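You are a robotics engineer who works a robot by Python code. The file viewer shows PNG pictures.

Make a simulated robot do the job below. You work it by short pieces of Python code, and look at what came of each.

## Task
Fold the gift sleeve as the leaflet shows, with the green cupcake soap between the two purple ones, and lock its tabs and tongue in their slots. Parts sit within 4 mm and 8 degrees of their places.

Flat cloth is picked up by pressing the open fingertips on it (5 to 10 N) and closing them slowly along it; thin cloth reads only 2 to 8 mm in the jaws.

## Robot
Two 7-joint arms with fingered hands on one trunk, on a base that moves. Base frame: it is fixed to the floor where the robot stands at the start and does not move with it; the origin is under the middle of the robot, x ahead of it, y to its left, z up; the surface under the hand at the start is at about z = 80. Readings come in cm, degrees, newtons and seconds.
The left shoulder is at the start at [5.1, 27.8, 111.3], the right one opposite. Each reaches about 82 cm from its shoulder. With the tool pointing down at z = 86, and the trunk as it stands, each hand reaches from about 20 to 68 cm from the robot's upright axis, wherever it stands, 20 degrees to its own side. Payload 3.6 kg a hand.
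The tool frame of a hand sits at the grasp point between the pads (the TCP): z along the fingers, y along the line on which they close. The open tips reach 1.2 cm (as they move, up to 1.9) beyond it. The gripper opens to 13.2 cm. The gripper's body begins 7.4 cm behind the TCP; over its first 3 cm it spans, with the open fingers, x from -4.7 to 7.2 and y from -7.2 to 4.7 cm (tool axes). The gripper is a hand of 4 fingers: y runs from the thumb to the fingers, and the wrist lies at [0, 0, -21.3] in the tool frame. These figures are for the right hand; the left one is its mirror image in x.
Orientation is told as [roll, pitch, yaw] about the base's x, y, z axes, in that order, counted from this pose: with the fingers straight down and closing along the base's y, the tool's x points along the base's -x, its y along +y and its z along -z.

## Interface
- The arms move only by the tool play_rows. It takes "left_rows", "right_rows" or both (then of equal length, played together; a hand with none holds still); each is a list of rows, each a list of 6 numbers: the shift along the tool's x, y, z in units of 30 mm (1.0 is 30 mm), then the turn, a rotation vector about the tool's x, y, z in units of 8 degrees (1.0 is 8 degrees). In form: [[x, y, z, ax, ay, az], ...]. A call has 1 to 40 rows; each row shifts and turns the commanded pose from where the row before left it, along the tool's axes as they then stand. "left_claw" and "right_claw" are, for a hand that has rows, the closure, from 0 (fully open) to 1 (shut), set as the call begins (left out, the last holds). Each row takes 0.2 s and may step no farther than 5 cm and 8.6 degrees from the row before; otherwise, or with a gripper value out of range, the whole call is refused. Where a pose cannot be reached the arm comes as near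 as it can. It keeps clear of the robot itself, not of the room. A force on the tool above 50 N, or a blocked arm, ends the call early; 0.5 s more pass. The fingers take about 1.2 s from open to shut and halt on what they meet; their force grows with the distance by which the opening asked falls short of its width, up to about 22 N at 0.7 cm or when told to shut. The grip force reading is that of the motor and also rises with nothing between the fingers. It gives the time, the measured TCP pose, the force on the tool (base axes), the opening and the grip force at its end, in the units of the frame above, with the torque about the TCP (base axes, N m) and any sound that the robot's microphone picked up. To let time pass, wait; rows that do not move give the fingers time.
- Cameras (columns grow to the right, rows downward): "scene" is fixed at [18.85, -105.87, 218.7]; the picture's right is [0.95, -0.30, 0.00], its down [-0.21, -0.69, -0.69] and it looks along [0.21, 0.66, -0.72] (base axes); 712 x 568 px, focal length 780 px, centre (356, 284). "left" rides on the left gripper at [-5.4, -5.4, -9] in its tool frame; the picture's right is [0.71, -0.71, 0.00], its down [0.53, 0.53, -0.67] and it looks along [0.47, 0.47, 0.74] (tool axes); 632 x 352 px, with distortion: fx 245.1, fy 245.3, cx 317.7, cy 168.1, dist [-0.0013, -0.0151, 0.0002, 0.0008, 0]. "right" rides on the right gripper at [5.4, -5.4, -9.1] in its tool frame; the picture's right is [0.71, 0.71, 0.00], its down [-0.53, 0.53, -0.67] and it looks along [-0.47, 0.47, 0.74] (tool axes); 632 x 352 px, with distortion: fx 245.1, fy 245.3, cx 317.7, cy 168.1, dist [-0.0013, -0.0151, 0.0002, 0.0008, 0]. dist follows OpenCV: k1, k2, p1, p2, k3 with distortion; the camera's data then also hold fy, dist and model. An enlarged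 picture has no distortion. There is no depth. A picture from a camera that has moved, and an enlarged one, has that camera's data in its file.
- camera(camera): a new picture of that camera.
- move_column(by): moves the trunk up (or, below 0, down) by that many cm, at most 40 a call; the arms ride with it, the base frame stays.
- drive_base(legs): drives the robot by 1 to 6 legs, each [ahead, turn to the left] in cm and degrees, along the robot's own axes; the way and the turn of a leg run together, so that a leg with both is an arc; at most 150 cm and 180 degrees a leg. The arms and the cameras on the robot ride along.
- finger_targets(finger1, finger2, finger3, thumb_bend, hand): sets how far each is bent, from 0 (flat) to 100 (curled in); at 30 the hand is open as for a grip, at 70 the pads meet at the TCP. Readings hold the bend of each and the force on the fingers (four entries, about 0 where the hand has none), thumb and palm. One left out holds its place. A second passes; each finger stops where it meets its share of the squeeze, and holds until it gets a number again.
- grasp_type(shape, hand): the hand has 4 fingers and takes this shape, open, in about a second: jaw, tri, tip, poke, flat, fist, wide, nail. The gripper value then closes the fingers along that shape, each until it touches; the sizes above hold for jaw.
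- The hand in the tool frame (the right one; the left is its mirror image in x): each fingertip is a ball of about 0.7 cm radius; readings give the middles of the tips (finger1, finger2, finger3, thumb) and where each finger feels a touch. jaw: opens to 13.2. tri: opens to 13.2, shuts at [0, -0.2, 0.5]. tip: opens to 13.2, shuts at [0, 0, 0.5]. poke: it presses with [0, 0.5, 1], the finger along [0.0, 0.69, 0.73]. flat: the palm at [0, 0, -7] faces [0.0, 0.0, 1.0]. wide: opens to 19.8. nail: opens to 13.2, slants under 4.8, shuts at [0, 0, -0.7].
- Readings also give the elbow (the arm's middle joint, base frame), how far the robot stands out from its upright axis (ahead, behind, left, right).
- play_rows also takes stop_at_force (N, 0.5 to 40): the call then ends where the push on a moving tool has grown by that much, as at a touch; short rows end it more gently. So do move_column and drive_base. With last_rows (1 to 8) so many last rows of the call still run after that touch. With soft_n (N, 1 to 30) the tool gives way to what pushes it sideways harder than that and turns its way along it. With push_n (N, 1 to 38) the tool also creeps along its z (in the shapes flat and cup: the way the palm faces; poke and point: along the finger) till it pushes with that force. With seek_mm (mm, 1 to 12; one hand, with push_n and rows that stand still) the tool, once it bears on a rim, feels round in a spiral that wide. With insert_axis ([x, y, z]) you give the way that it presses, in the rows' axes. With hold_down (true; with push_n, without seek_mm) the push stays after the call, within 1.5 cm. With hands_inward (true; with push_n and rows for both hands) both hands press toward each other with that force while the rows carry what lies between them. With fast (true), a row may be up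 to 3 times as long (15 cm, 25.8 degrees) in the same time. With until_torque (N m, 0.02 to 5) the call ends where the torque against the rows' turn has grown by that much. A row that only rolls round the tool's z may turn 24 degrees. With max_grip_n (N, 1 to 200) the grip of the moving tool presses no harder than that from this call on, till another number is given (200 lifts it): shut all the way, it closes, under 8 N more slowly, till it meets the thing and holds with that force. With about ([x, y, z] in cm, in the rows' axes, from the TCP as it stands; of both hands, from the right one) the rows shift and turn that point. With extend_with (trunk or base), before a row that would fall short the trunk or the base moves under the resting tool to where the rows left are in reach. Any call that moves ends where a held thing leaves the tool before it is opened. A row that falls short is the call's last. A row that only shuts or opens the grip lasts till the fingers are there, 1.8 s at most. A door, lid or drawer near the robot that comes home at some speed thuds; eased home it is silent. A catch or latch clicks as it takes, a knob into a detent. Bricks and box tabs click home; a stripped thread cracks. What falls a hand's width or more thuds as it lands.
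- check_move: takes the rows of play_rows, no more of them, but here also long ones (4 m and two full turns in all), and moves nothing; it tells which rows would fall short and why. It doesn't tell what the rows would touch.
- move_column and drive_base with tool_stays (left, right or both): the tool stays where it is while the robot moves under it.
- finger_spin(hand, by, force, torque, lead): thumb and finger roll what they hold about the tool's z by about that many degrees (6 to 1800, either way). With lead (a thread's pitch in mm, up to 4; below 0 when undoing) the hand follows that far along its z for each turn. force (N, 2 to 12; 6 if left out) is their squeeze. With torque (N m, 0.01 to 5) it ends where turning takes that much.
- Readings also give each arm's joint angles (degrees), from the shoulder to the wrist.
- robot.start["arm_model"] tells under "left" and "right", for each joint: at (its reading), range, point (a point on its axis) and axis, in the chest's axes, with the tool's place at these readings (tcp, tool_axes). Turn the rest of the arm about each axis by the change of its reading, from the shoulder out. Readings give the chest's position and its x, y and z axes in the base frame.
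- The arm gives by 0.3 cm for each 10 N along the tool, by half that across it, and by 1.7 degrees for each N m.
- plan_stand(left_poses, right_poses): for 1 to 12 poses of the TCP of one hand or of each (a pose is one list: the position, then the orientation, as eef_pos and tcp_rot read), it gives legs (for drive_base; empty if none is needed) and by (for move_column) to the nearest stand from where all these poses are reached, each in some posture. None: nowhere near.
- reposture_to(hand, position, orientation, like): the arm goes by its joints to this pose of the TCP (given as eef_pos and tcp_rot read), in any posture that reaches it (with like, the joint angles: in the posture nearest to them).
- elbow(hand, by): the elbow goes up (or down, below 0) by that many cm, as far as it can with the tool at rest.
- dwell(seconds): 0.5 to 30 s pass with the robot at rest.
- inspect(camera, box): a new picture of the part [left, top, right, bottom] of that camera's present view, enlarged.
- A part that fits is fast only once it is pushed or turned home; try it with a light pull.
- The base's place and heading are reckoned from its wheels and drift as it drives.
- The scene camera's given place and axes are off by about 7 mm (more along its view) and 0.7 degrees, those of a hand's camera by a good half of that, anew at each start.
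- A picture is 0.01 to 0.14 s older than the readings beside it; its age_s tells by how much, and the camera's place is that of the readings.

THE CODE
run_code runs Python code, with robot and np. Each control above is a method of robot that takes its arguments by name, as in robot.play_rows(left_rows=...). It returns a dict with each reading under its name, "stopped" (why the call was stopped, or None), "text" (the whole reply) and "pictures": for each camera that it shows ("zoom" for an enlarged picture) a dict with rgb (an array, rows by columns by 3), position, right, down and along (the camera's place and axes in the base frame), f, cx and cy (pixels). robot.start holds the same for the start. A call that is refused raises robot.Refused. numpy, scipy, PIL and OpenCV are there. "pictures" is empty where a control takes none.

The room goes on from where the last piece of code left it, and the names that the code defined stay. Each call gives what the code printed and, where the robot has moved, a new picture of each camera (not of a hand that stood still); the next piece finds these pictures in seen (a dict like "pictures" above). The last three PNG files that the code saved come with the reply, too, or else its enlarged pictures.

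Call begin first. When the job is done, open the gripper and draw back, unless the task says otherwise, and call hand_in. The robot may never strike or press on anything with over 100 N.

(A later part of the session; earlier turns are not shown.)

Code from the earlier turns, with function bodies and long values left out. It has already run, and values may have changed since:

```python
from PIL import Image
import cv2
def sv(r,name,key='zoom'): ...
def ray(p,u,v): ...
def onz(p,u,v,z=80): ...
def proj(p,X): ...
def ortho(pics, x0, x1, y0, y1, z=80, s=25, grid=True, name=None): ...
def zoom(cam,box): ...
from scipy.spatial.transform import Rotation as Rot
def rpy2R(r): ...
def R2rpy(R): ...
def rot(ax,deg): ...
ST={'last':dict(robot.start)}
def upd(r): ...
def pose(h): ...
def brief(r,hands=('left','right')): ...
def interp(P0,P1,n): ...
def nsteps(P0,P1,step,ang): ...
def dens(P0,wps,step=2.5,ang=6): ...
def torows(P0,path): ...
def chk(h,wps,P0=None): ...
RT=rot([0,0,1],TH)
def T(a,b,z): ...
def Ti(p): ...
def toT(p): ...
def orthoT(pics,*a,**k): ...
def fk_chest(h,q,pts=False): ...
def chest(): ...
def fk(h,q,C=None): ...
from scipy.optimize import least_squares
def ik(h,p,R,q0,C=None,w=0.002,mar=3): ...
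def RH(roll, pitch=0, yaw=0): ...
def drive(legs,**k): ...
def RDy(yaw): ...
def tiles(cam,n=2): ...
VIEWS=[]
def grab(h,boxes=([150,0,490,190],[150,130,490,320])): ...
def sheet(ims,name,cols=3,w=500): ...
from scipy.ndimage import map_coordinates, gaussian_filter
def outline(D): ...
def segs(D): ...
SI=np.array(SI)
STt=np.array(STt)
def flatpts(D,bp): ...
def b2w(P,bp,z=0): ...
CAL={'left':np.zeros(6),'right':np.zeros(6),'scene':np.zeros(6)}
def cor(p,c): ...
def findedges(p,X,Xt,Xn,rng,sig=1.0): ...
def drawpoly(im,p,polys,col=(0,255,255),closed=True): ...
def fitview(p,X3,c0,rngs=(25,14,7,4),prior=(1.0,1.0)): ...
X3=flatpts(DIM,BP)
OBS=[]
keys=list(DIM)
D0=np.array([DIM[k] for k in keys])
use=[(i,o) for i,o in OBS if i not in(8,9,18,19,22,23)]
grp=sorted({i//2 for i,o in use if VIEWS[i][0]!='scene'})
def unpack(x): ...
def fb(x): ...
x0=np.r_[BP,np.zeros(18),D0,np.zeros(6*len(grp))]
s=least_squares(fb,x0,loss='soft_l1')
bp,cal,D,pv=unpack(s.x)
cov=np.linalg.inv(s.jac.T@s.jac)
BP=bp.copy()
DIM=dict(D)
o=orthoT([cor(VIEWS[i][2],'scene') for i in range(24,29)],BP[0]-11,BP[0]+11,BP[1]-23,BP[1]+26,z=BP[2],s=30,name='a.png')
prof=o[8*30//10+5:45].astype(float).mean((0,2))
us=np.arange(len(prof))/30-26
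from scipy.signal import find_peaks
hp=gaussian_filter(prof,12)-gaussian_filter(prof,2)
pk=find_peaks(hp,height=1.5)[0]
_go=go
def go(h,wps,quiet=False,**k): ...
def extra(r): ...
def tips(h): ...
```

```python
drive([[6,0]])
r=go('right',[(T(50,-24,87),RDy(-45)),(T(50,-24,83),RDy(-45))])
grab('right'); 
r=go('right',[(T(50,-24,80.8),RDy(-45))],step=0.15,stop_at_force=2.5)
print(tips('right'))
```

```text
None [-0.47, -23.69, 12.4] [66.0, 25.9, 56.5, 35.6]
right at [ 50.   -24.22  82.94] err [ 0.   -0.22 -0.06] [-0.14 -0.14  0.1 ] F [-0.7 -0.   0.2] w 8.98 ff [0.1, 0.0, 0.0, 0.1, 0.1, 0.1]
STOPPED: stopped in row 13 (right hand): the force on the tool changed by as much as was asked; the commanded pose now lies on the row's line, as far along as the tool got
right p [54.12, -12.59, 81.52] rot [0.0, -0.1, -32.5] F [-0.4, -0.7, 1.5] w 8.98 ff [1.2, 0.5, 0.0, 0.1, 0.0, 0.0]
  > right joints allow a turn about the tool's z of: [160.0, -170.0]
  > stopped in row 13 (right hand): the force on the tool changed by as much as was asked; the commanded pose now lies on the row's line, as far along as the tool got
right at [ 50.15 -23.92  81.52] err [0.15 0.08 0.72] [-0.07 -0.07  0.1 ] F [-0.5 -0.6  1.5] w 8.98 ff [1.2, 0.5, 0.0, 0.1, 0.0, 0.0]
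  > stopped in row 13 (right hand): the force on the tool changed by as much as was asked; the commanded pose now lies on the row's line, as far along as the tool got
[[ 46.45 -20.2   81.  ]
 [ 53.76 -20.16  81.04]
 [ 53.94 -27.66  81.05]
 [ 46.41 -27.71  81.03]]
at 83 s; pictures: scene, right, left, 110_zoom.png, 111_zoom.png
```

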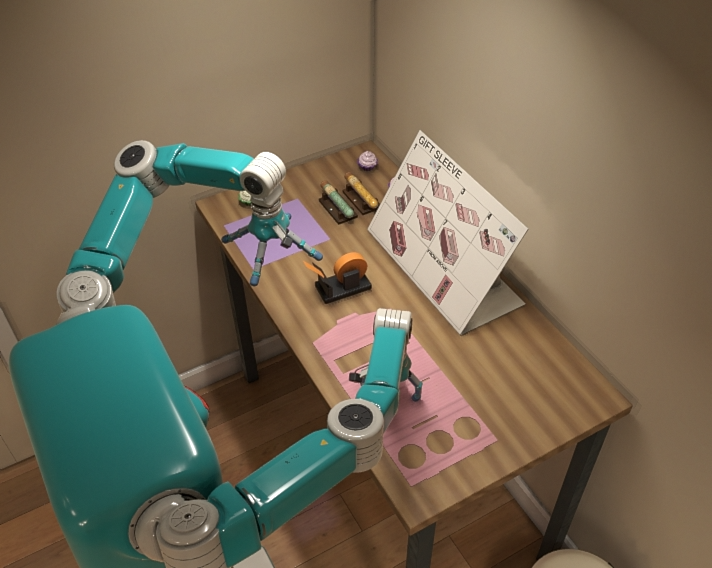

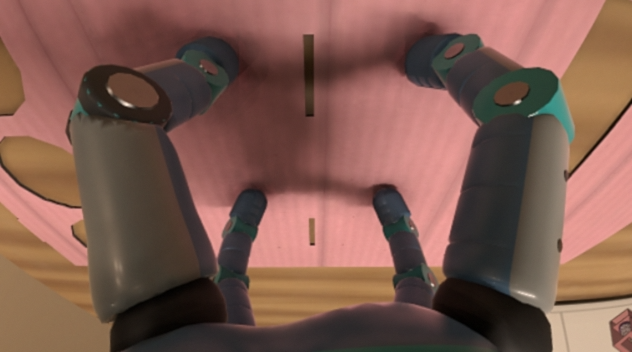

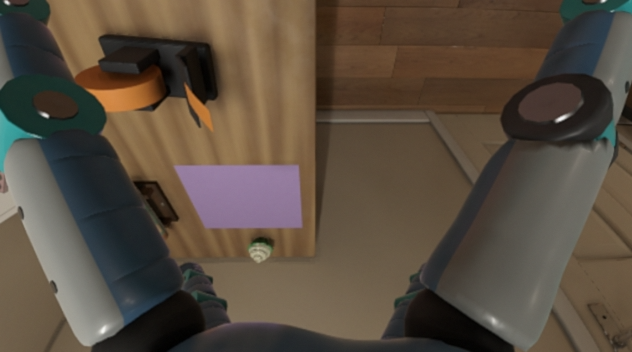

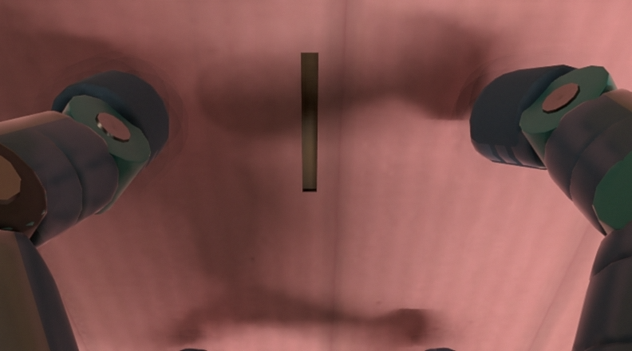

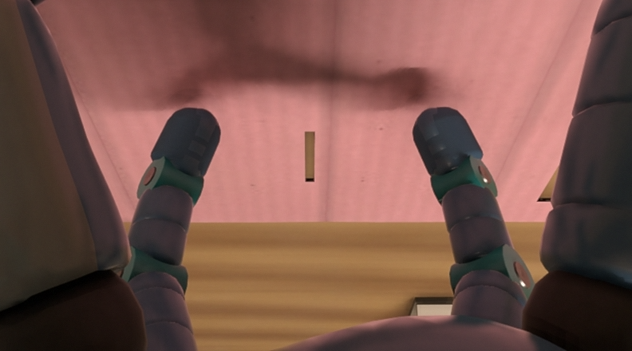

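```python
def fb2(x): return np.r_[fb(x),(x[2]-80.3)/0.02]
s=least_squares(fb2,s.x,loss='soft_l1'); bp,cal,D,pv=unpack(s.x); print(bp,cal)
BP=bp.copy(); CAL.update({k:v.copy() for k,v in cal.items()}); DIM=dict(D)
def still(h,n=2,**k):
    r=upd(robot.play_rows(**{h+'_rows':[[0]*6]*n},**k)); p,R=pose(h)
    print(h,'at',Ti(p),'F',Ti(r[h+'_contact_force']).round(1),'Tq',Ti(r[h+'_torque']),'w',r[h+'_grip_width'],'ff',r[h+'_finger forces']); extra(r); return r
r=still('right',4,push_n=6)
p,R=pose('right')
r=go('right',[(p+T(-8.1,0,0),R)],step=0.5,push_n=6)
p,R=pose('right')
r=go('right',[(p+T(0,0,2),R),(T(42,-30,95),R)],step=1.5)
```

```text
[ 52.67 -23.56  80.3   -0.37] {'right': array([-0.13,  0.32,  0.66,  0.25,  0.15,  0.41]), 'left': array([ 0.27,  0.02,  0.64, -0.09,  0.55,  0.42]), 'scene': array([-0.53, -0.36, -0.68, -0.23, -0.29,  0.65])}
right at [ 50.14 -23.95  81.51] F [0.8 0.5 5.5] Tq [0.17 0.13 0.01] w 9.18 ff [4.9, 0.1, 1.0, 0.0, 0.0, 0.1]
right at [ 41.95 -23.98  81.42] err [-0.09 -0.02 -0.09] [-0.   -0.14  0.  ] F [1.8 0.3 6.3] w 9.2 ff [3.9, 0.4, 1.8, 0.0, 0.1, 0.0]
right at [ 41.9  -29.94  94.84] err [-0.1   0.06 -0.16] [-0.07  0.21  0.1 ] F [ 0.3 -0.7 -0.9] w 9.2 ff [0.0, 0.1, 0.0, 0.0, 0.0, 0.0]
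at 90 s; pictures: scene, right
```

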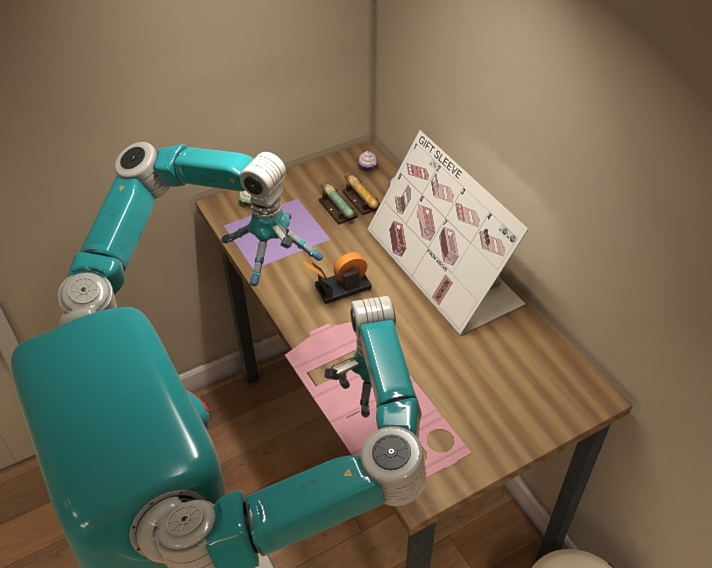

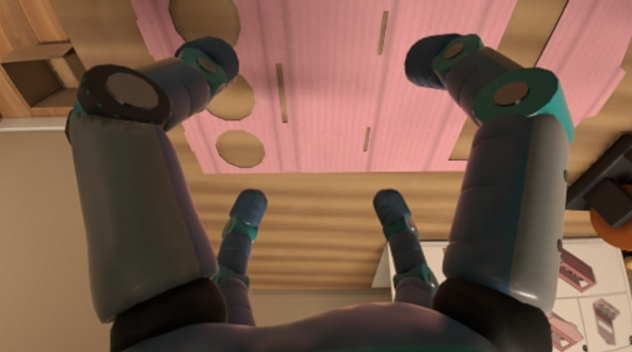

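```python
def snap(cam,box=None):
    if box is None: box=[150,0,490,190] if cam!='scene' else [300,340,480,484]
    return cor(zoom(cam,box),cam)
def locate(pics,bp0,urange=(-99,99),rngs=(30,15,7,4),fitz=False):
    bp=np.array(bp0,float); sg=segs(DIM); A,B=sg[SI,0],sg[SI,1]; U=(A+(B-A)*STt[:,None])[:,1]; m=(U>urange[0])&(U<urange[1])
    for rng in rngs:
        X,Xt,Xn=[x[m] for x in flatpts(DIM,bp)]; E=[findedges(p,X,Xt,Xn,rng) for p in pics]
        def f(v):
            X=flatpts(DIM,v)[0][m]
            return np.concatenate([np.sum((proj(p,X[ok])-e[ok])*n[ok],1) for p,(ok,e,n) in zip(pics,E)]+[(v-bp0)*np.array([.3,.3,.3 if fitz else 300,.2])])
        s=least_squares(f,bp,loss='cauchy',f_scale=rng/4); bp=s.x
    res=s.fun[:-4]; print('locate',bp,'n',len(res),'inl',(abs(res)<2).sum(),'sd',np.std(res[abs(res)<2]).round(2)); return bp
upd(robot.grasp_type(shape='wide',hand='right'))
r=go('right',[(T(33,-42,95),RDy(-20))]); upd(robot.dwell(seconds=.5))
pics=[snap('right'),snap('right',[150,130,490,320])]
BP=locate(pics,BP+[-8.1,0,0,0]); locate(pics,BP,fitz=True)
ps=[snap('scene',[280,310,398,405]),snap('scene',[370,400,488,495])]
BPs=locate(ps,BP)
orthoT(pics,28,60,-56,2,z=80.15,s=24,name='a.png');
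```

```text
right at [ 32.94 -41.95  94.88] err [-0.06  0.05 -0.12] [-0.06  0.13  0.1 ] F [ 0.1  0.4 -0.6] w 19.57 ff [0.0, 0.0, 0.1, 0.0, 0.0, 0.0]
locate [ 45.96 -23.54  80.32   0.46] n 534 inl 534 sd 0.25
locate [ 45.95 -23.54  80.33   0.45] n 534 inl 534 sd 0.25
locate [ 45.92 -23.42  80.32   0.48] n 280 inl 280 sd 0.26
at 94 s; pictures: scene, right, a.png
```

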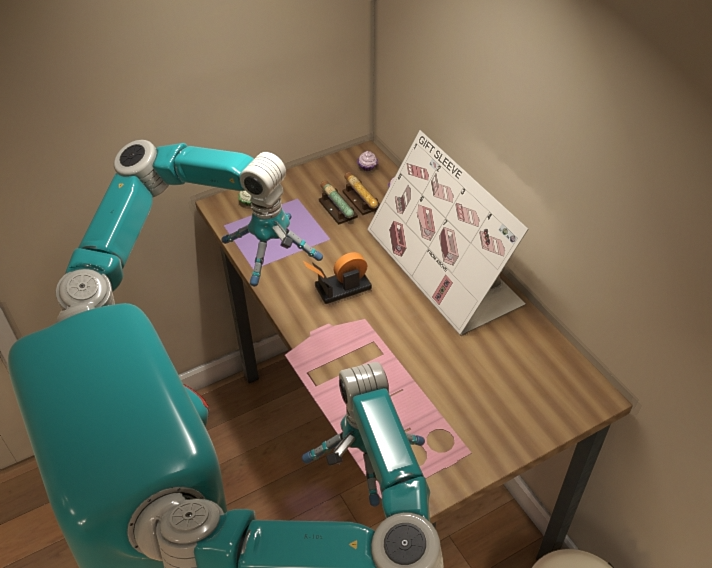

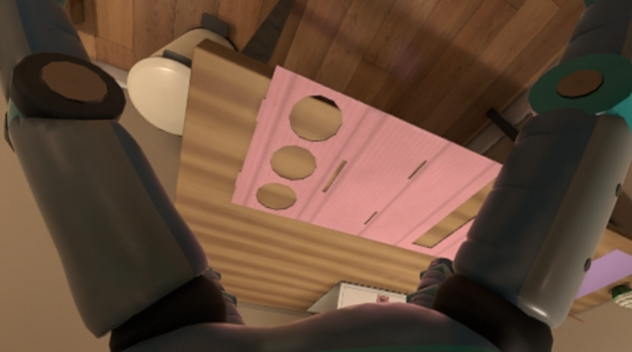

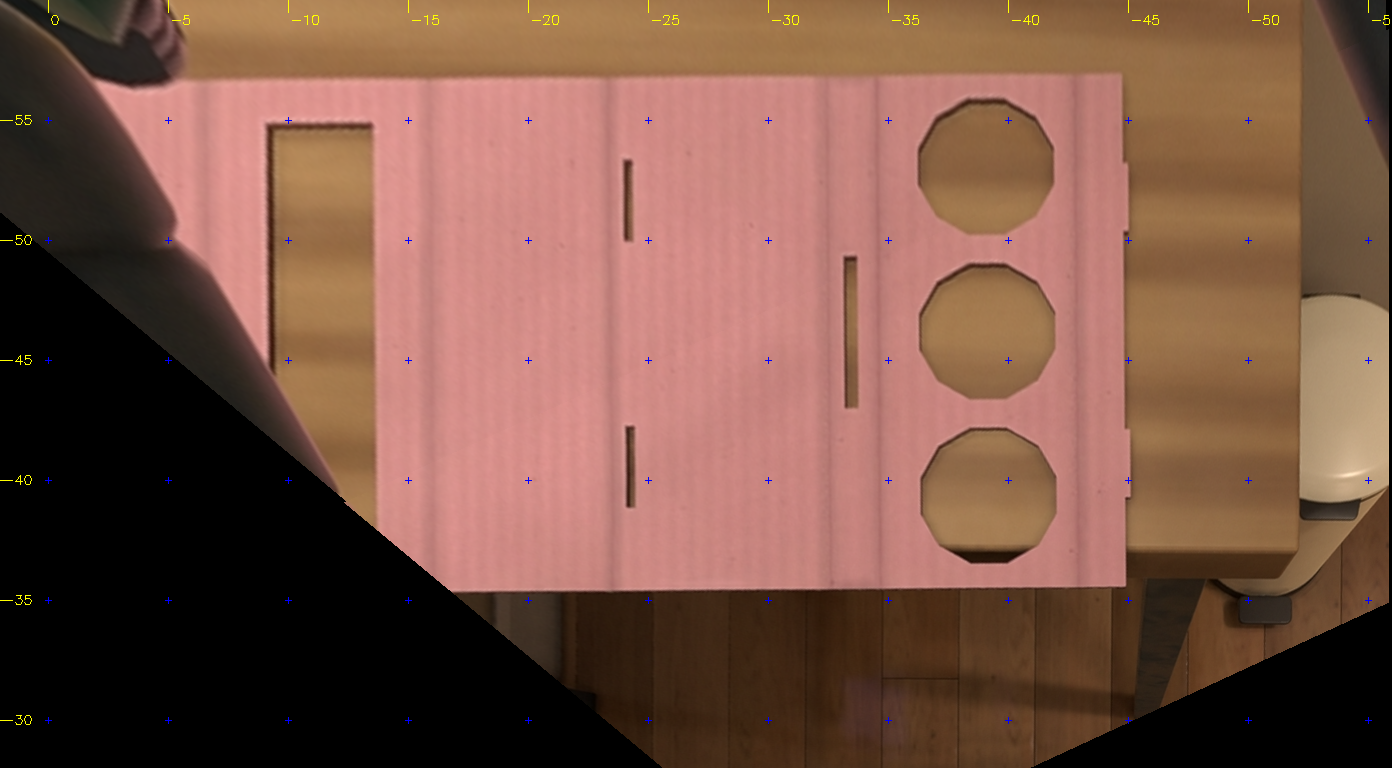

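```python
upd(robot.grasp_type(shape='jaw',hand='right'))
r=go('right',[(T(47,-24,87),RDy(-45)),(T(47,-24,82.2),RDy(-45))],claw=0.3)
r=still('right',6,push_n=6)
p,R=pose('right')
r=go('right',[(p+T(-1.9,0,0),R)],step=0.2,push_n=6)
p,R=pose('right')
r=go('right',[(p+T(0,0,2),R),(T(42,-30,95),R)],step=1.5)
upd(robot.grasp_type(shape='wide',hand='right'))
r=go('right',[(T(32,-42,95),RDy(-20))]); upd(robot.dwell(seconds=.5))
pics=[snap('right'),snap('right',[150,130,490,320])]
BP=locate(pics,BP+[-1.6,0,0,0])
ps=[snap('scene',[280,310,398,405]),snap('scene',[370,400,488,495])]
BPs=locate(ps,BP)
```

```text
right at [ 47.06 -23.9   82.2 ] err [0.06 0.1  0.  ] [0.14 0.   0.2 ] F [-0.4 -0.5  0.4] w 8.97 ff [0.0, 0.0, 0.1, 0.0, 0.1, 0.0]
right at [ 47.06 -24.1   81.44] F [ 0.7 -3.   5.8] Tq [ 0.06 -0.04 -0.03] w 9.09 ff [2.8, 2.0, 2.4, 0.1, 0.1, 0.0]
right at [ 45.36 -23.92  81.46] err [0.2  0.18 0.02] [-0.28 -0.28  0.1 ] F [2.5 0.1 5.9] w 9.25 ff [3.6, 0.1, 2.9, 0.0, 0.0, 0.1]
right at [ 42.04 -29.95  94.8 ] err [ 0.04  0.05 -0.2 ] [-0.07  0.21 -0.5 ] F [-0.9 -0.1 -0.1] w 9.28 ff [0.0, 0.0, 0.0, 0.1, 0.0, 0.0]
right at [ 31.87 -42.07  94.75] err [-0.13 -0.07 -0.25] [-0.03  0.22  0.  ] F [ 1.2  0.2 -0.2] w 19.54 ff [0.1, 0.0, 0.1, 0.0, 0.0, 0.0]
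locate [ 44.64 -23.4   80.4    0.77] n 532 inl 532 sd 0.22
locate [ 44.72 -23.38  80.4    0.79] n 289 inl 289 sd 0.31
at 108 s; pictures: scene, right, 135_zoom.png, 136_zoom.png, 137_zoom.png
```

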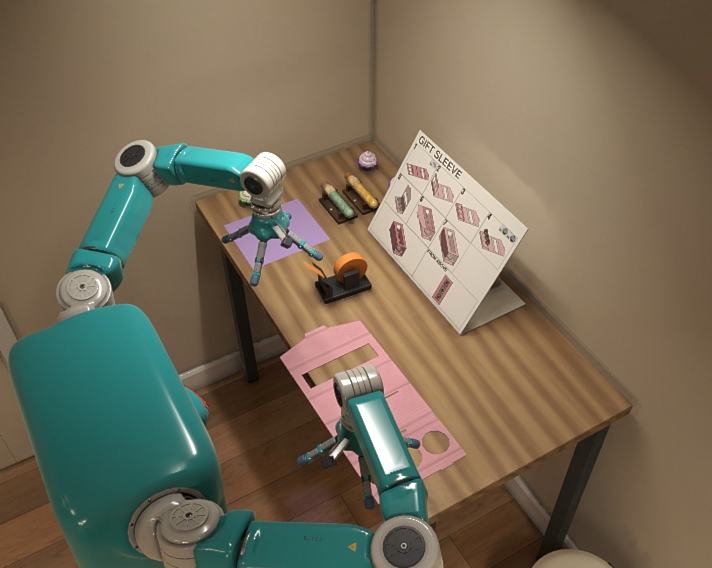

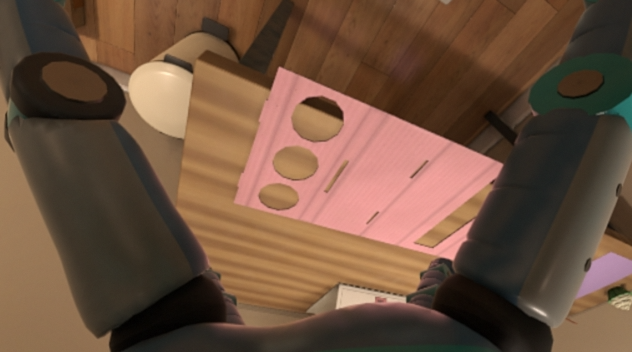

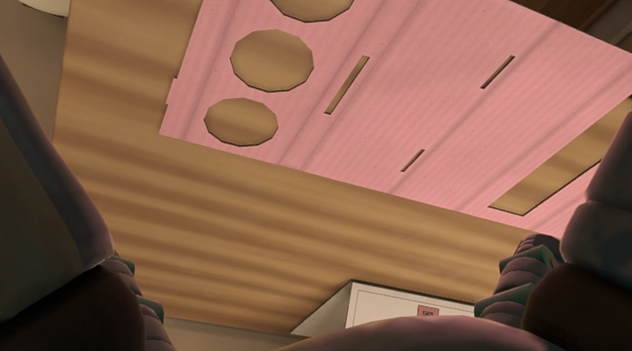

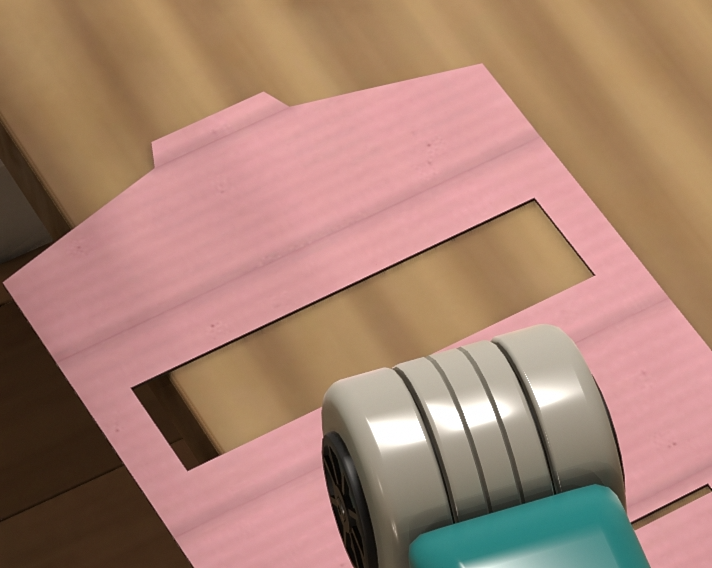

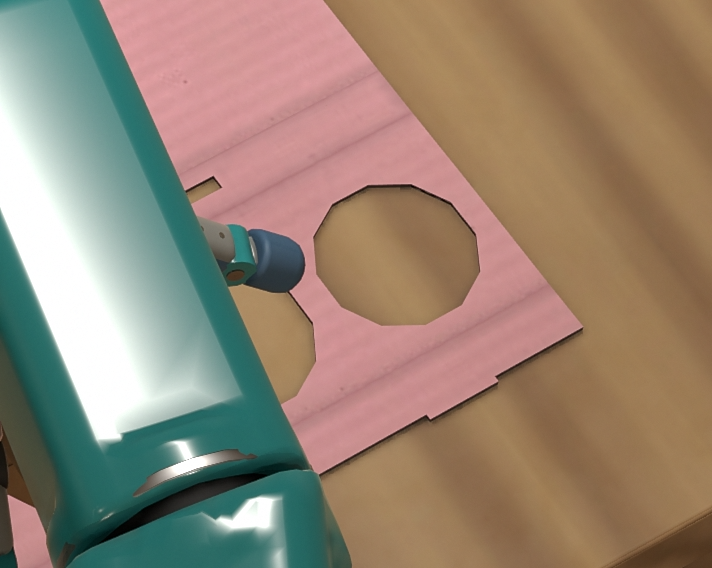

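```python
def locate(pics,bp0,urange=(-99,99),rngs=(30,15,7,4)):
    bp0=np.array(bp0,float); bp=bp0.copy(); sg=segs(DIM); A,B=sg[SI,0],sg[SI,1]; U=(A+(B-A)*STt[:,None])[:,1]; m=(U>urange[0])&(U<urange[1])
    mk=lambda v: np.array([v[0],v[1],80.3,v[2]]); v=bp[[0,1,3]]; v0=v.copy()
    for rng in rngs:
        X,Xt,Xn=[x[m] for x in flatpts(DIM,mk(v))]; E=[findedges(p,X,Xt,Xn,rng) for p in pics]
        def f(v):
            X=flatpts(DIM,mk(v))[0][m]
            return np.concatenate([np.sum((proj(p,X[ok])-e[ok])*n[ok],1) for p,(ok,e,n) in zip(pics,E)]+[(v-v0)*0.3])
        s=least_squares(f,v,loss='cauchy',f_scale=rng/4); v=s.x
    res=s.fun[:-3]; print('locate',mk(v),'n',len(res),'inl',(abs(res)<2).sum(),'sd',np.std(res[abs(res)<2]).round(2)); return mk(v)
BP=locate(pics,BP); BPs=locate(ps,BP)
r=upd(robot.grasp_type(shape='tip',hand='left')); print(r['left_fingertips'],r['left_bend'])
for v in (0,50,70,85,100):
    r=upd(robot.finger_targets(hand='left',finger1=v,finger3=v if v<60 else 0)); print(v,r['left_fingertips'],r['left_bend'])
r=upd(robot.finger_targets(hand='left',finger1=100,finger3=100)); print(r['left_fingertips'],r['left_bend'],r['left_finger forces'])
print(Ti(chest()[0]))
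for q0 in ([-20,-10,-10,120,0,0,0],[-20,10,20,120,90,20,-90],[-20,20,-30,120,-90,-20,90],[-20,20,-30,120,90,20,-90],[0,40,-50,120,-90,-50,90]):
    for P in (T(34.7,-43,80.3),T(34.7,-32,92),T(34.7,-24,81.5)):
        q,e=ik('right',P,RH(0),np.array(q0,float)); print(q.round(),round(e,2),Ti(fk('right',q)[2][3]))
    print()
```

```text
locate [ 44.7  -23.36  80.3    0.76] n 533 inl 533 sd 0.48
locate [ 44.76 -23.32  80.3    0.79] n 289 inl 289 sd 0.22
[[-9.75, -0.07, -1.04], [0.08, 7.39, 0.54], [9.66, 0.02, -0.97], [0.04, -7.26, 0.56]] [5.0, 29.0, 5.0, 18.0]
0 [[-9.8, 0.03, -1.17], [-0.01, 7.25, 0.45], [9.76, 0.04, -1.16], [0.02, -7.19, 0.56]] [0.0, 30.0, 0.0, 30.0]
50 [[-6.21, -0.04, 0.85], [-0.01, 7.25, 0.45], [6.17, 0.01, 0.9], [0.02, -7.19, 0.56]] [36.0, 30.0, 36.0, 30.0]
70 [[-2.37, 0.06, 1.03], [-0.01, 7.25, 0.45], [9.8, -0.03, -1.04], [0.02, -7.19, 0.56]] [58.0, 30.0, 4.0, 30.0]
85 [[0.97, -0.04, -1.03], [-0.01, 7.25, 0.45], [9.8, -0.03, -1.04], [0.02, -7.19, 0.56]] [83.0, 30.0, 4.0, 31.0]
100 [[1.79, 0.01, -3.31], [-0.01, 7.25, 0.45], [9.8, -0.03, -1.04], [0.02, -7.19, 0.56]] [97.0, 30.0, 4.0, 31.0]
[[1.66, 0.02, -3.89], [-0.01, 7.25, 0.45], [5.47, 0.04, 0.92], [0.01, -7.28, 0.55]] [100.0, 30.0, 41.0, 32.0] [0.0, 0.0, 0.0, 0.0, 0.0, 0.1]
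[ -4.51 -22.87 109.54]
[-29. -11. -16. 120.  -8.  -2.  -7.] 0.0 [-15.49 -43.6   81.87]
[-26. -20. -40. 129. -57. -25.  22.] 0.0 [-13.42 -38.17  83.06]
[-22. -20. -42. 101.  67.  27. -97.] 0.01 [-11.74 -38.31  82.42]

[-31. -19. -12. 120.  70.  -8. -89.] 0.0 [-15.25 -39.95  83.01]
[ -12.   -6.  -45.  130.  115.   43. -140.] 0.0 [ -8.52 -45.95  79.25]
[ -20.  -18.  -43.  101.   72.   30. -100.] 0.0 [-11.04 -39.49  81.69]

[-18.  13. -31. 121. -78. -29.  77.] 0.0 [-12.15 -56.59  80.19]
[ -8.  -1. -47. 130. -65. -49.  43.] 0.0 [ -6.47 -48.25  78.63]
[ -15.  -13.  -46.  102. -100.  -37.   77.] 0.0 [ -9.28 -41.94  80.36]

[ -18.   13.  -31.  121.  102.   29. -103.] 0.0 [-12.15 -56.6   80.19]
[  -8.   -1.  -47.  130.  115.   49. -137.] 0.0 [ -6.47 -48.26  78.63]
[ -15.  -13.  -46.  102.   80.   37. -103.] 0.0 [ -9.29 -41.94  80.36]

[ -3.  33. -49. 122. -73. -55.  88.] 0.0 [ -4.   -66.06  82.08]
[  8.  12. -56. 131. -63. -70.  55.] 0.0 [  2.2  -55.24  78.87]
[  3.   0. -59. 102. -83. -60.  76.] 0.0 [ -1.24 -48.78  78.38]
at 116 s; pictures: scene, left
```

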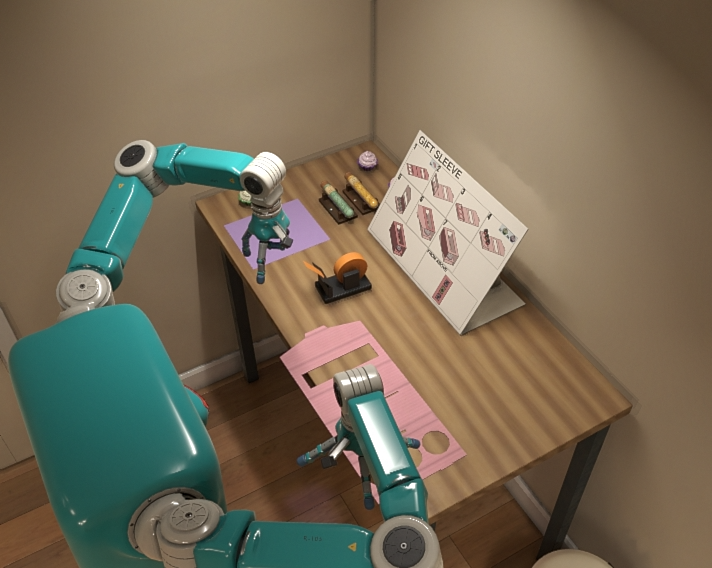

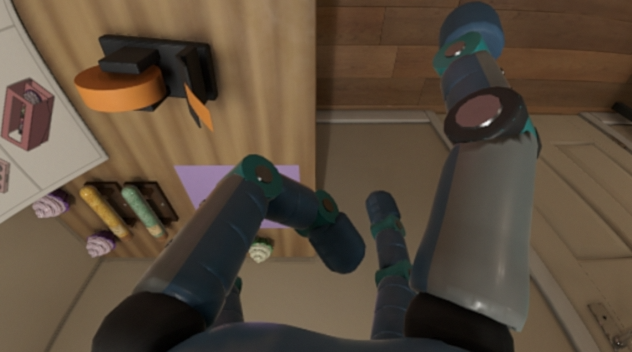

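```python
r=upd(robot.finger_targets(hand='left',finger1=100,finger3=68)); r=upd(robot.dwell(seconds=1)); print(r['left_fingertips'],r['left_bend'],r['left_finger forces'])
upd(robot.grasp_type(shape='fist',hand='right'))
r=go('right',[(T(28,-66,98),RDy(-20))])
P=T(31,-66,93); q,e=ik('right',P,RH(-180),np.array([-10,40,-31,121,102,35,77.])); print(q,e)
def repo(h,P,R,q):
    r=upd(robot.reposture_to(hand=h,position=[float(v) for v in P],orientation=[float(v) for v in R2rpy(R)],like=[float(v) for v in q]))
    p,RR=pose(h); print(Ti(p),np.degrees(Rot.from_matrix(RR@R.T).magnitude()).round(1),r[h+'_joint angles'],Ti(r[h+'_elbow'])); extra(r); return r
r=repo('right',P,RH(-180),q)
```

```text
[[1.66, 0.02, -3.89], [-0.01, 7.25, 0.45], [1.05, -0.01, 0.63], [0.01, -7.28, 0.55]] [100.0, 30.0, 68.0, 32.0] [0.0, 0.1, 0.0, 0.0, 0.1, 0.0]
right at [ 28.12 -66.13  98.23] err [ 0.12 -0.13  0.23] [ 0.07  0.19 -0.  ] F [-1.  -0.9  0.3] w 0.01 ff [0.0, 0.0, 0.0, 0.0, 0.0, 0.0]
[-38.13  56.23   7.3  139.23 131.02  25.42  99.18] 0.0011835511788930086
[ 31.1  -65.99  92.96] 0.1 [-38.2, 57.4, 7.2, 139.6, 131.4, 26.4, 99.5] [-16.72 -76.55  97.03]
at 127 s; pictures: scene, right
```

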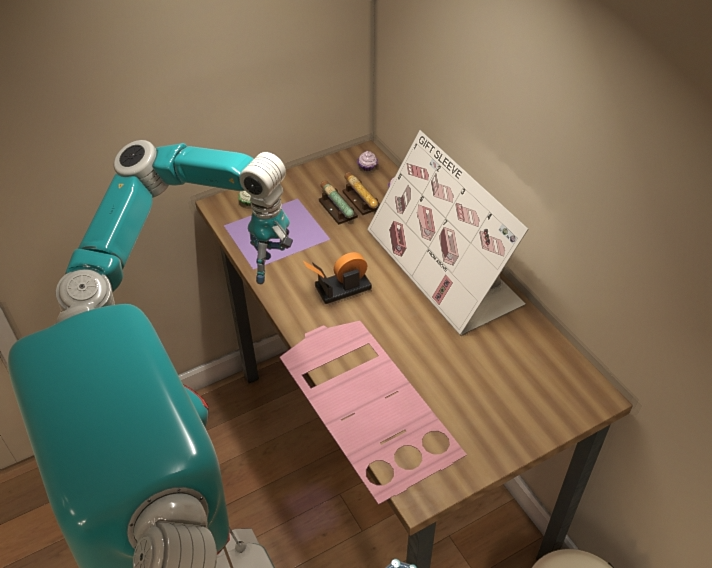

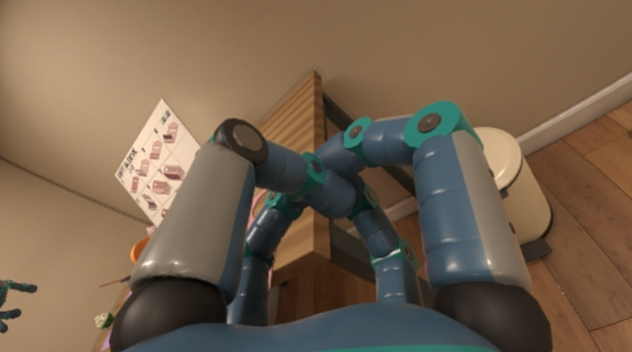

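```python
def Bw(s,u,z=0,bp=None): return b2w([s,u],BP if bp is None else bp,z)[0]
def RB(): return rot([0,0,1],BP[3])
AX=RT[:,0]
RL=RB()@rot(AX,-35)@RDy(90)
tip=Bw(1.7,2.0,0.7); PL=tip-RL@np.array([0,0,0.5])
wps=[(T(38,-5,100),RDy(20)),(PL+T(0,0,10),RL),(PL+T(0,0,1.2),RL)]
chk('left',wps)
```

```text
every row is in reach
left fingertips at the last pose, as now bent (base frame): [[50.5, -13.6, 86.8], [43.7, -16.4, 82.2], [51.0, -15.6, 82.7], [57.9, -13.1, 82.2]]
at 127 s; pictures: scene
```

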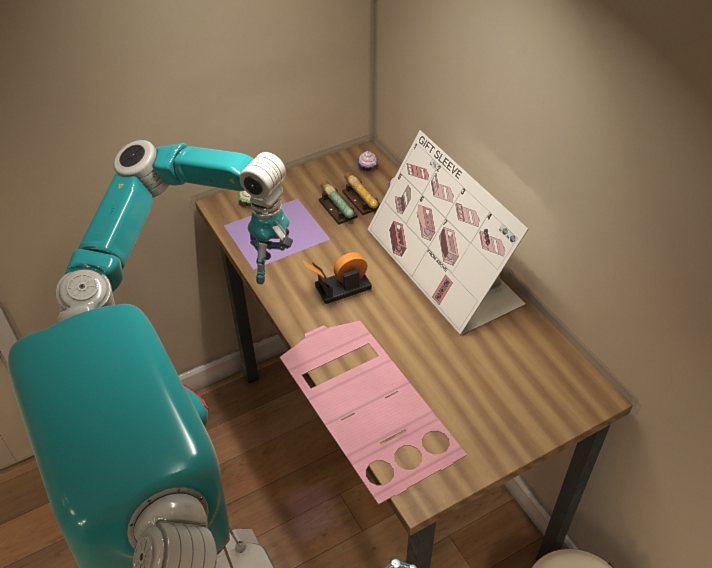

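```python
r=go('left',wps); print(tips('left'),r['left_joint angles'])
r=go('left',[(PL+T(0,0,-0.3),RL)],step=0.15,stop_at_force=3); print(tips('left'))
```

```text
left at [ 46.42 -24.96  82.74] err [-0.    0.09  0.13] [-0.2   0.08 -0.32] F [ 1.1  0.2 -0.3] w 7.21 ff [0.1, 0.0, 0.0, 0.1, 0.1, 0.1]
[[ 46.4  -24.08  86.88]
 [ 39.17 -25.27  82.38]
 [ 46.44 -26.18  82.83]
 [ 53.7  -25.23  82.29]] [77.3, 29.9, -75.1, 74.9, -78.0, 52.2, 51.9]
STOPPED: stopped in row 11 (left hand): the force on the tool changed by as much as was asked; the commanded pose now lies on the row's line, as far along as the tool got
left p [50.68, -14.54, 81.29] rot [0.1, 34.9, 103.3] F [0.7, -0.3, 2.5] w 7.22 ff [0.1, 1.9, 0.1, 0.0, 0.6, 0.0]
  > left joints allow a turn about the tool's z of: [220.0, -190.0]
  > stopped in row 11 (left hand): the force on the tool changed by as much as was asked; the commanded pose now lies on the row's line, as far along as the tool got
left at [ 46.38 -25.08  81.29] err [-0.05 -0.03  0.18] [0.1  0.08 0.08] F [ 0.6 -0.4  2.5] w 7.22 ff [0.1, 1.9, 0.1, 0.0, 0.6, 0.0]
  > stopped in row 11 (left hand): the force on the tool changed by as much as was asked; the commanded pose now lies on the row's line, as far along as the tool got
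[[ 46.35 -24.22  85.43]
 [ 39.13 -25.44  80.93]
 [ 46.4  -26.3   81.37]
 [ 53.66 -25.3   80.83]]
at 137 s; pictures: scene, left
```

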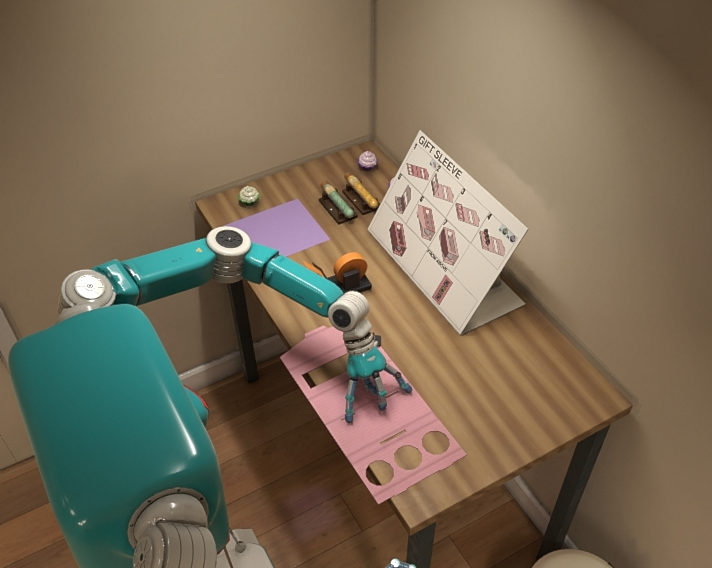

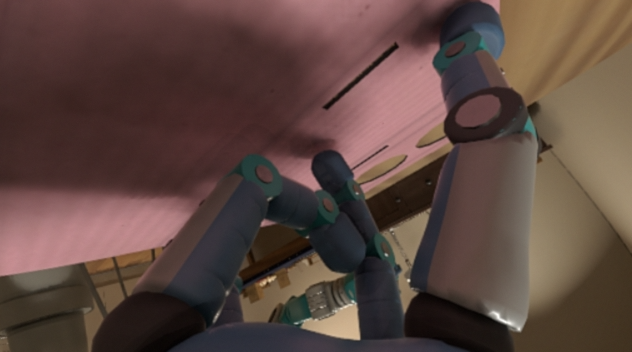

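```python
def press(h,n,d=(0,0,-1),rows=5,hold=True):
    R=pose(h)[1]; ax=[float(v) for v in R.T@np.array(d,float)]
    return still(h,rows,push_n=n,insert_axis=ax,hold_down=hold)
r=press('left',10); print(tips('left'))
upd(robot.grasp_type(shape='tip',hand='right'))
r=go('right',[(T(30,-55,86),RH(-180)),(T(30,-37,82),RH(-180))],claw=0.75)
print(r['right_joint angles'],Ti(r['right_elbow']),r['right_fingertips'],r['left_finger forces'])
```

```text
left at [ 46.45 -25.17  81.21] F [1.9 0.5 9.9] Tq [-0.02  0.2   0.01] w 7.22 ff [0.0, 6.6, 0.0, 0.1, 3.9, 0.0]
[[ 46.42 -24.27  85.34]
 [ 39.2  -25.54  80.85]
 [ 46.48 -26.39  81.3 ]
 [ 53.73 -25.38  80.76]]
right at [ 29.99 -37.01  81.92] err [-0.01 -0.01 -0.08] [-0.1  0.2 -0.1] F [ 0.8  0.4 -0.3] w 3.28 ff [0.0, 0.0, 0.1, 0.0, 0.0, 0.0]
[-19.2, 13.2, -45.9, 124.5, 95.6, 41.3, 75.0] [-13.28 -56.24  80.51] [[9.65, 0.03, -0.9], [0.02, 2.29, 0.54], [-9.57, 0.05, -0.78], [0.05, -2.28, 0.48]] [0.0, 6.4, 0.1, 0.0, 3.7, 0.0]
at 143 s; pictures: scene, right
```

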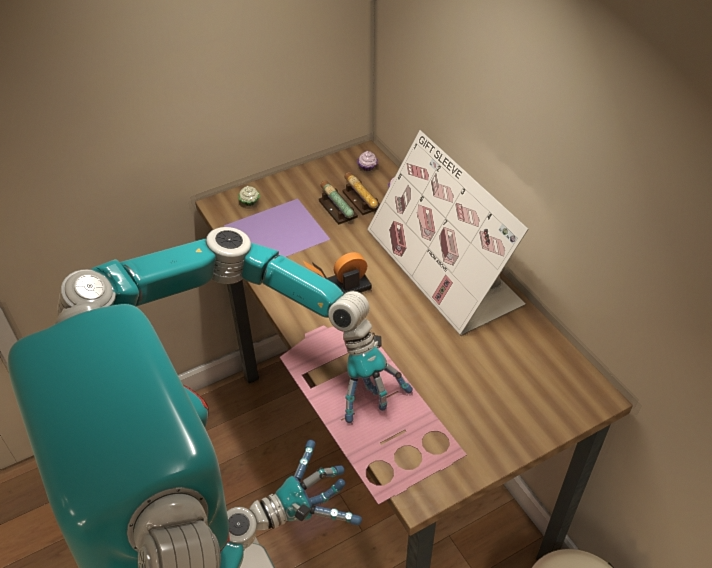

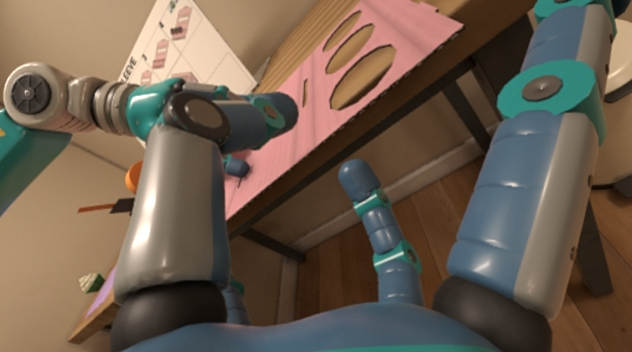

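```python
def fing(h,wait=0,**k):
    r=upd(robot.finger_targets(hand=h,**k))
    if wait: r=upd(robot.dwell(seconds=wait))
    print(h,'tips',r[h+'_fingertips'],'bend',r[h+'_bend'],'ff',r[h+'_finger forces']); extra(r); return r
r=fing('right',wait=1.5,finger1=0,finger3=100)
r=fing('right',finger2=60,thumb_bend=60)
CAMI={'f':245.1,'cx':317.7,'cy':168.1}
def w2b(X,bp=None):
    bp=BP if bp is None else bp
    Y=(Ti(X)-bp[:3])@rot([0,0,1],bp[3]); Y=Y*np.array([1,-1,1]); return Y
def b3(P,bp=None):
    bp=BP if bp is None else bp
    return ((np.asarray(P,float)*np.array([1,-1,1]))@rot([0,0,1],bp[3]).T+bp[:3])@RT.T
def profile(pics,u0=-3,u1=23,z0=-3,z1=14,s=45,sv=-10.6,name='a.png',chain=None,gain=1.0):
    U,Zz=np.meshgrid(np.arange(u0,u1,1/s),np.arange(z1,z0,-1/s)); P=b3(np.stack([np.full_like(U,sv),U,Zz],-1))
    out=np.zeros(U.shape+(3,),np.uint8); done=np.zeros(U.shape,bool)
    for p in pics:
        uv=proj(p,P).astype(np.float32); h,w=p['rgb'].shape[:2]
        ok=(uv[...,0]>1)&(uv[...,0]<w-2)&(uv[...,1]>1)&(uv[...,1]<h-2)&~done&(((P-p['position'])@np.array(p['along']))>0.5)
        im=cv2.remap(p['rgb'],uv[...,0]-0.5,uv[...,1]-0.5,cv2.INTER_CUBIC); out[ok]=im[ok]; done|=ok
    if gain!=1: out=(255*(out/255.)**(1/gain)).astype(np.uint8)
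    st=1 if (u1-u0)<20 else 2
    for u in np.arange(np.ceil(u0/st)*st,u1,st):
        c=int(round((u-u0)*s)); cv2.putText(out,'%g'%u,(c-4,14),0,0.45,(255,255,0),1)
        for z in np.arange(np.ceil(z0/st)*st,z1,st): cv2.drawMarker(out,(c,int(round((z1-z)*s))),(0,255,255),cv2.MARKER_CROSS,5,1)
    for z in np.arange(np.ceil(z0/st)*st,z1,st): cv2.putText(out,'%g'%z,(2,int(round((z1-z)*s))+4),0,0.45,(255,255,0),1)
    if chain is not None:
        cv2.polylines(out,[np.round(np.c_[(chain[:,0]-u0)*s,(z1-chain[:,1])*s]*16).astype(np.int32)],False,(0,255,0),1,cv2.LINE_AA,4)
    if name: Image.fromarray(out).save(name)
    return out
def hp(h): return [snap(h,[158,0,474,176]),snap(h,[158,150,474,326]),snap(h,[0,0,632,352])]
profile(hp('right'),z0=-4,z1=8,gain=1.3);
```

```text
right tips [[10.17, -0.03, -1.4], [0.02, 2.29, 0.54], [0.46, -0.02, -0.16], [0.05, -2.28, 0.48]] bend [0.0, 60.0, 76.0, 60.0] ff [0.1, 0.0, 0.0, 0.0, 0.0, 0.1]
right tips [[10.17, -0.03, -1.4], [0.02, 2.29, 0.54], [1.81, 0.01, -2.46], [0.05, -2.28, 0.48]] bend [0.0, 60.0, 92.0, 60.0] ff [0.1, 0.0, 0.0, 0.1, 0.0, 0.0]
at 147 s; pictures: scene, right, a.png
```

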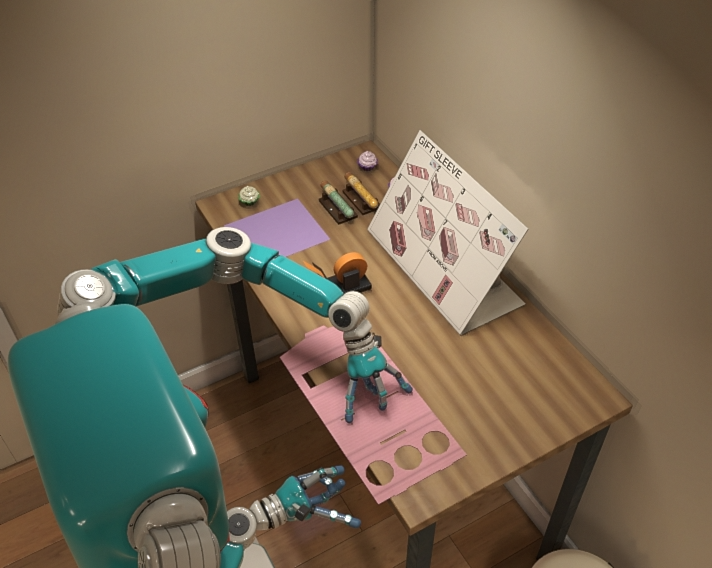

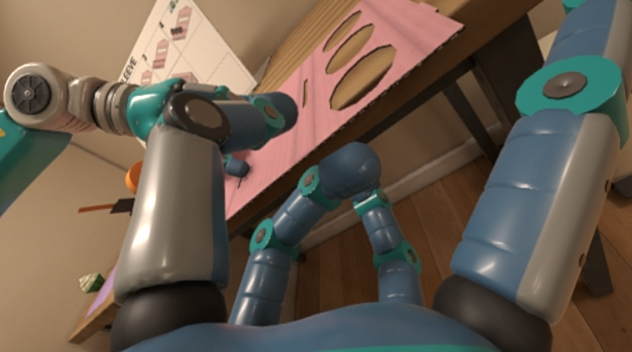

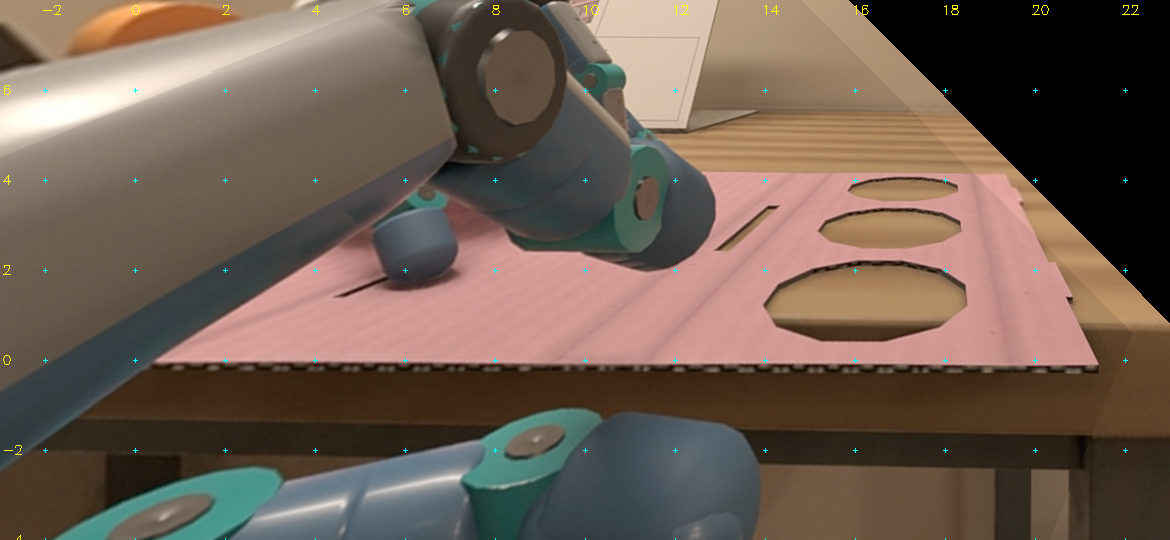

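```python
n1=len(VIEWS)
for P,roll in ((T(29,-39,84),-180),(T(29,-38,85),-135),(T(29,-36,84),-90)):
    r=go('right',[(P,RH(roll))]); upd(robot.dwell(seconds=.5)); print(r['right_joint angles']); grab('right',boxes=([200,0,480,156],[200,130,480,286]))
X3=flatpts(DIM,BP); OBS2=[]
for i in range(n1,len(VIEWS)):
    o=fitview(VIEWS[i][2],X3,CAL['right'].copy(),rngs=(14,7,4),prior=(.3,.3))
    if o is None: print(i,None); continue
    print(i,o[0],len(o[1]),o[5],round(o[4],2))
    if len(o[1])>0.7*o[5]: OBS2.append((i,o))
nx=len(s.x) if False else 22+len(keys)+6*len(grp)
def fb3(x):
    bp,cal,D,pv=unpack(x[:nx]); bp2=np.array([x[nx],x[nx+1],bp[2],x[nx+2]]); X=flatpts(D,bp2)[0]; pv2=x[nx+3:].reshape(-1,6); out=[fb(x[:nx]),[(bp[2]-80.25)/0.1]]
    for i,o in OBS2: out.append(np.sum((proj(cor(VIEWS[i][2],cal['right']+pv2[(i-n1)//2]),X[o[1]])-o[2])*o[3],1))
    return np.concatenate(out+[(pv2/np.array([.04,.04,.04,.1,.1,.1])).ravel()])
x0=np.r_[bp,cal['right'],cal['left'],cal['scene'],[D[k] for k in keys],pv.ravel(),BP[[0,1,3]],np.zeros(18)]
s3=least_squares(fb3,x0,loss='soft_l1'); bp_,cal_,D_,pv_=unpack(s3.x[:nx]); print(bp_,cal_,s3.x[nx:],np.std(s3.fun),D_['W'],D_['uend'])
sheet([v[2]['rgb'] for v in VIEWS[n1:]],'a.png',2,600)
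```

```text
right at [ 28.92 -39.03  84.08] err [-0.08 -0.03  0.08] [ 0.3 -0.2  0.1] F [-0.2  0.  -0.3] w 9.0 ff [0.1, 0.1, 0.0, 0.1, 0.0, 0.1]
[-21.5, 16.2, -44.7, 130.8, 99.4, 40.8, 71.9]
right at [ 28.87 -37.9   84.95] err [-0.13  0.1  -0.05] [-0.3   0.07  0.03] F [ 0.5 -0.2  0. ] w 9.0 ff [0.0, 0.0, 0.0, 0.0, 0.0, 0.1]
[-17.3, 18.0, -48.9, 131.8, 101.5, 47.3, 24.2]
right at [ 29.15 -36.04  84.01] err [ 0.15 -0.04  0.01] [-0.23 -0.19 -0.1 ] F [ 0.7  0.3 -0.3] w 9.0 ff [0.1, 0.1, 0.0, 0.0, 0.0, 0.0]
[-13.4, 17.6, -53.0, 128.1, 99.3, 51.9, -18.3]
31 [-0.37  0.41  0.66  0.46  0.42  0.32] 213 213 0.26
32 [-0.34  0.3   0.81  0.19  0.33  0.39] 62 67 0.38
33 [-0.37  0.21  0.62  0.27  0.59  0.43] 193 193 0.24
34 [-0.24  0.16  0.56  0.14  0.19  0.63] 49 49 0.33
35 [-0.24  0.08  0.64  0.11  0.38  0.32] 182 182 0.27
36 [-0.17  0.13  0.64  0.26  0.2   0.38] 38 38 0.31
[ 52.65 -23.55  80.2   -0.18] {'right': array([-0.19,  0.25,  0.71,  0.25,  0.28,  0.25]), 'left': array([ 0.26, -0.06,  0.68, -0.09,  0.67,  0.28]), 'scene': array([-0.22, -0.26, -0.7 , -0.23, -0.42,  0.51])} [ 44.66 -23.4    1.09   0.     0.06  -0.03  -0.02   0.02  -0.09   0.01  -0.01  -0.    -0.01   0.04   0.04   0.    -0.04   0.03   0.03  -0.05  -0.06] 0.2395376102399352 10.609983351746079 21.28571573819508
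at 154 s; pictures: scene, right, a.png
```

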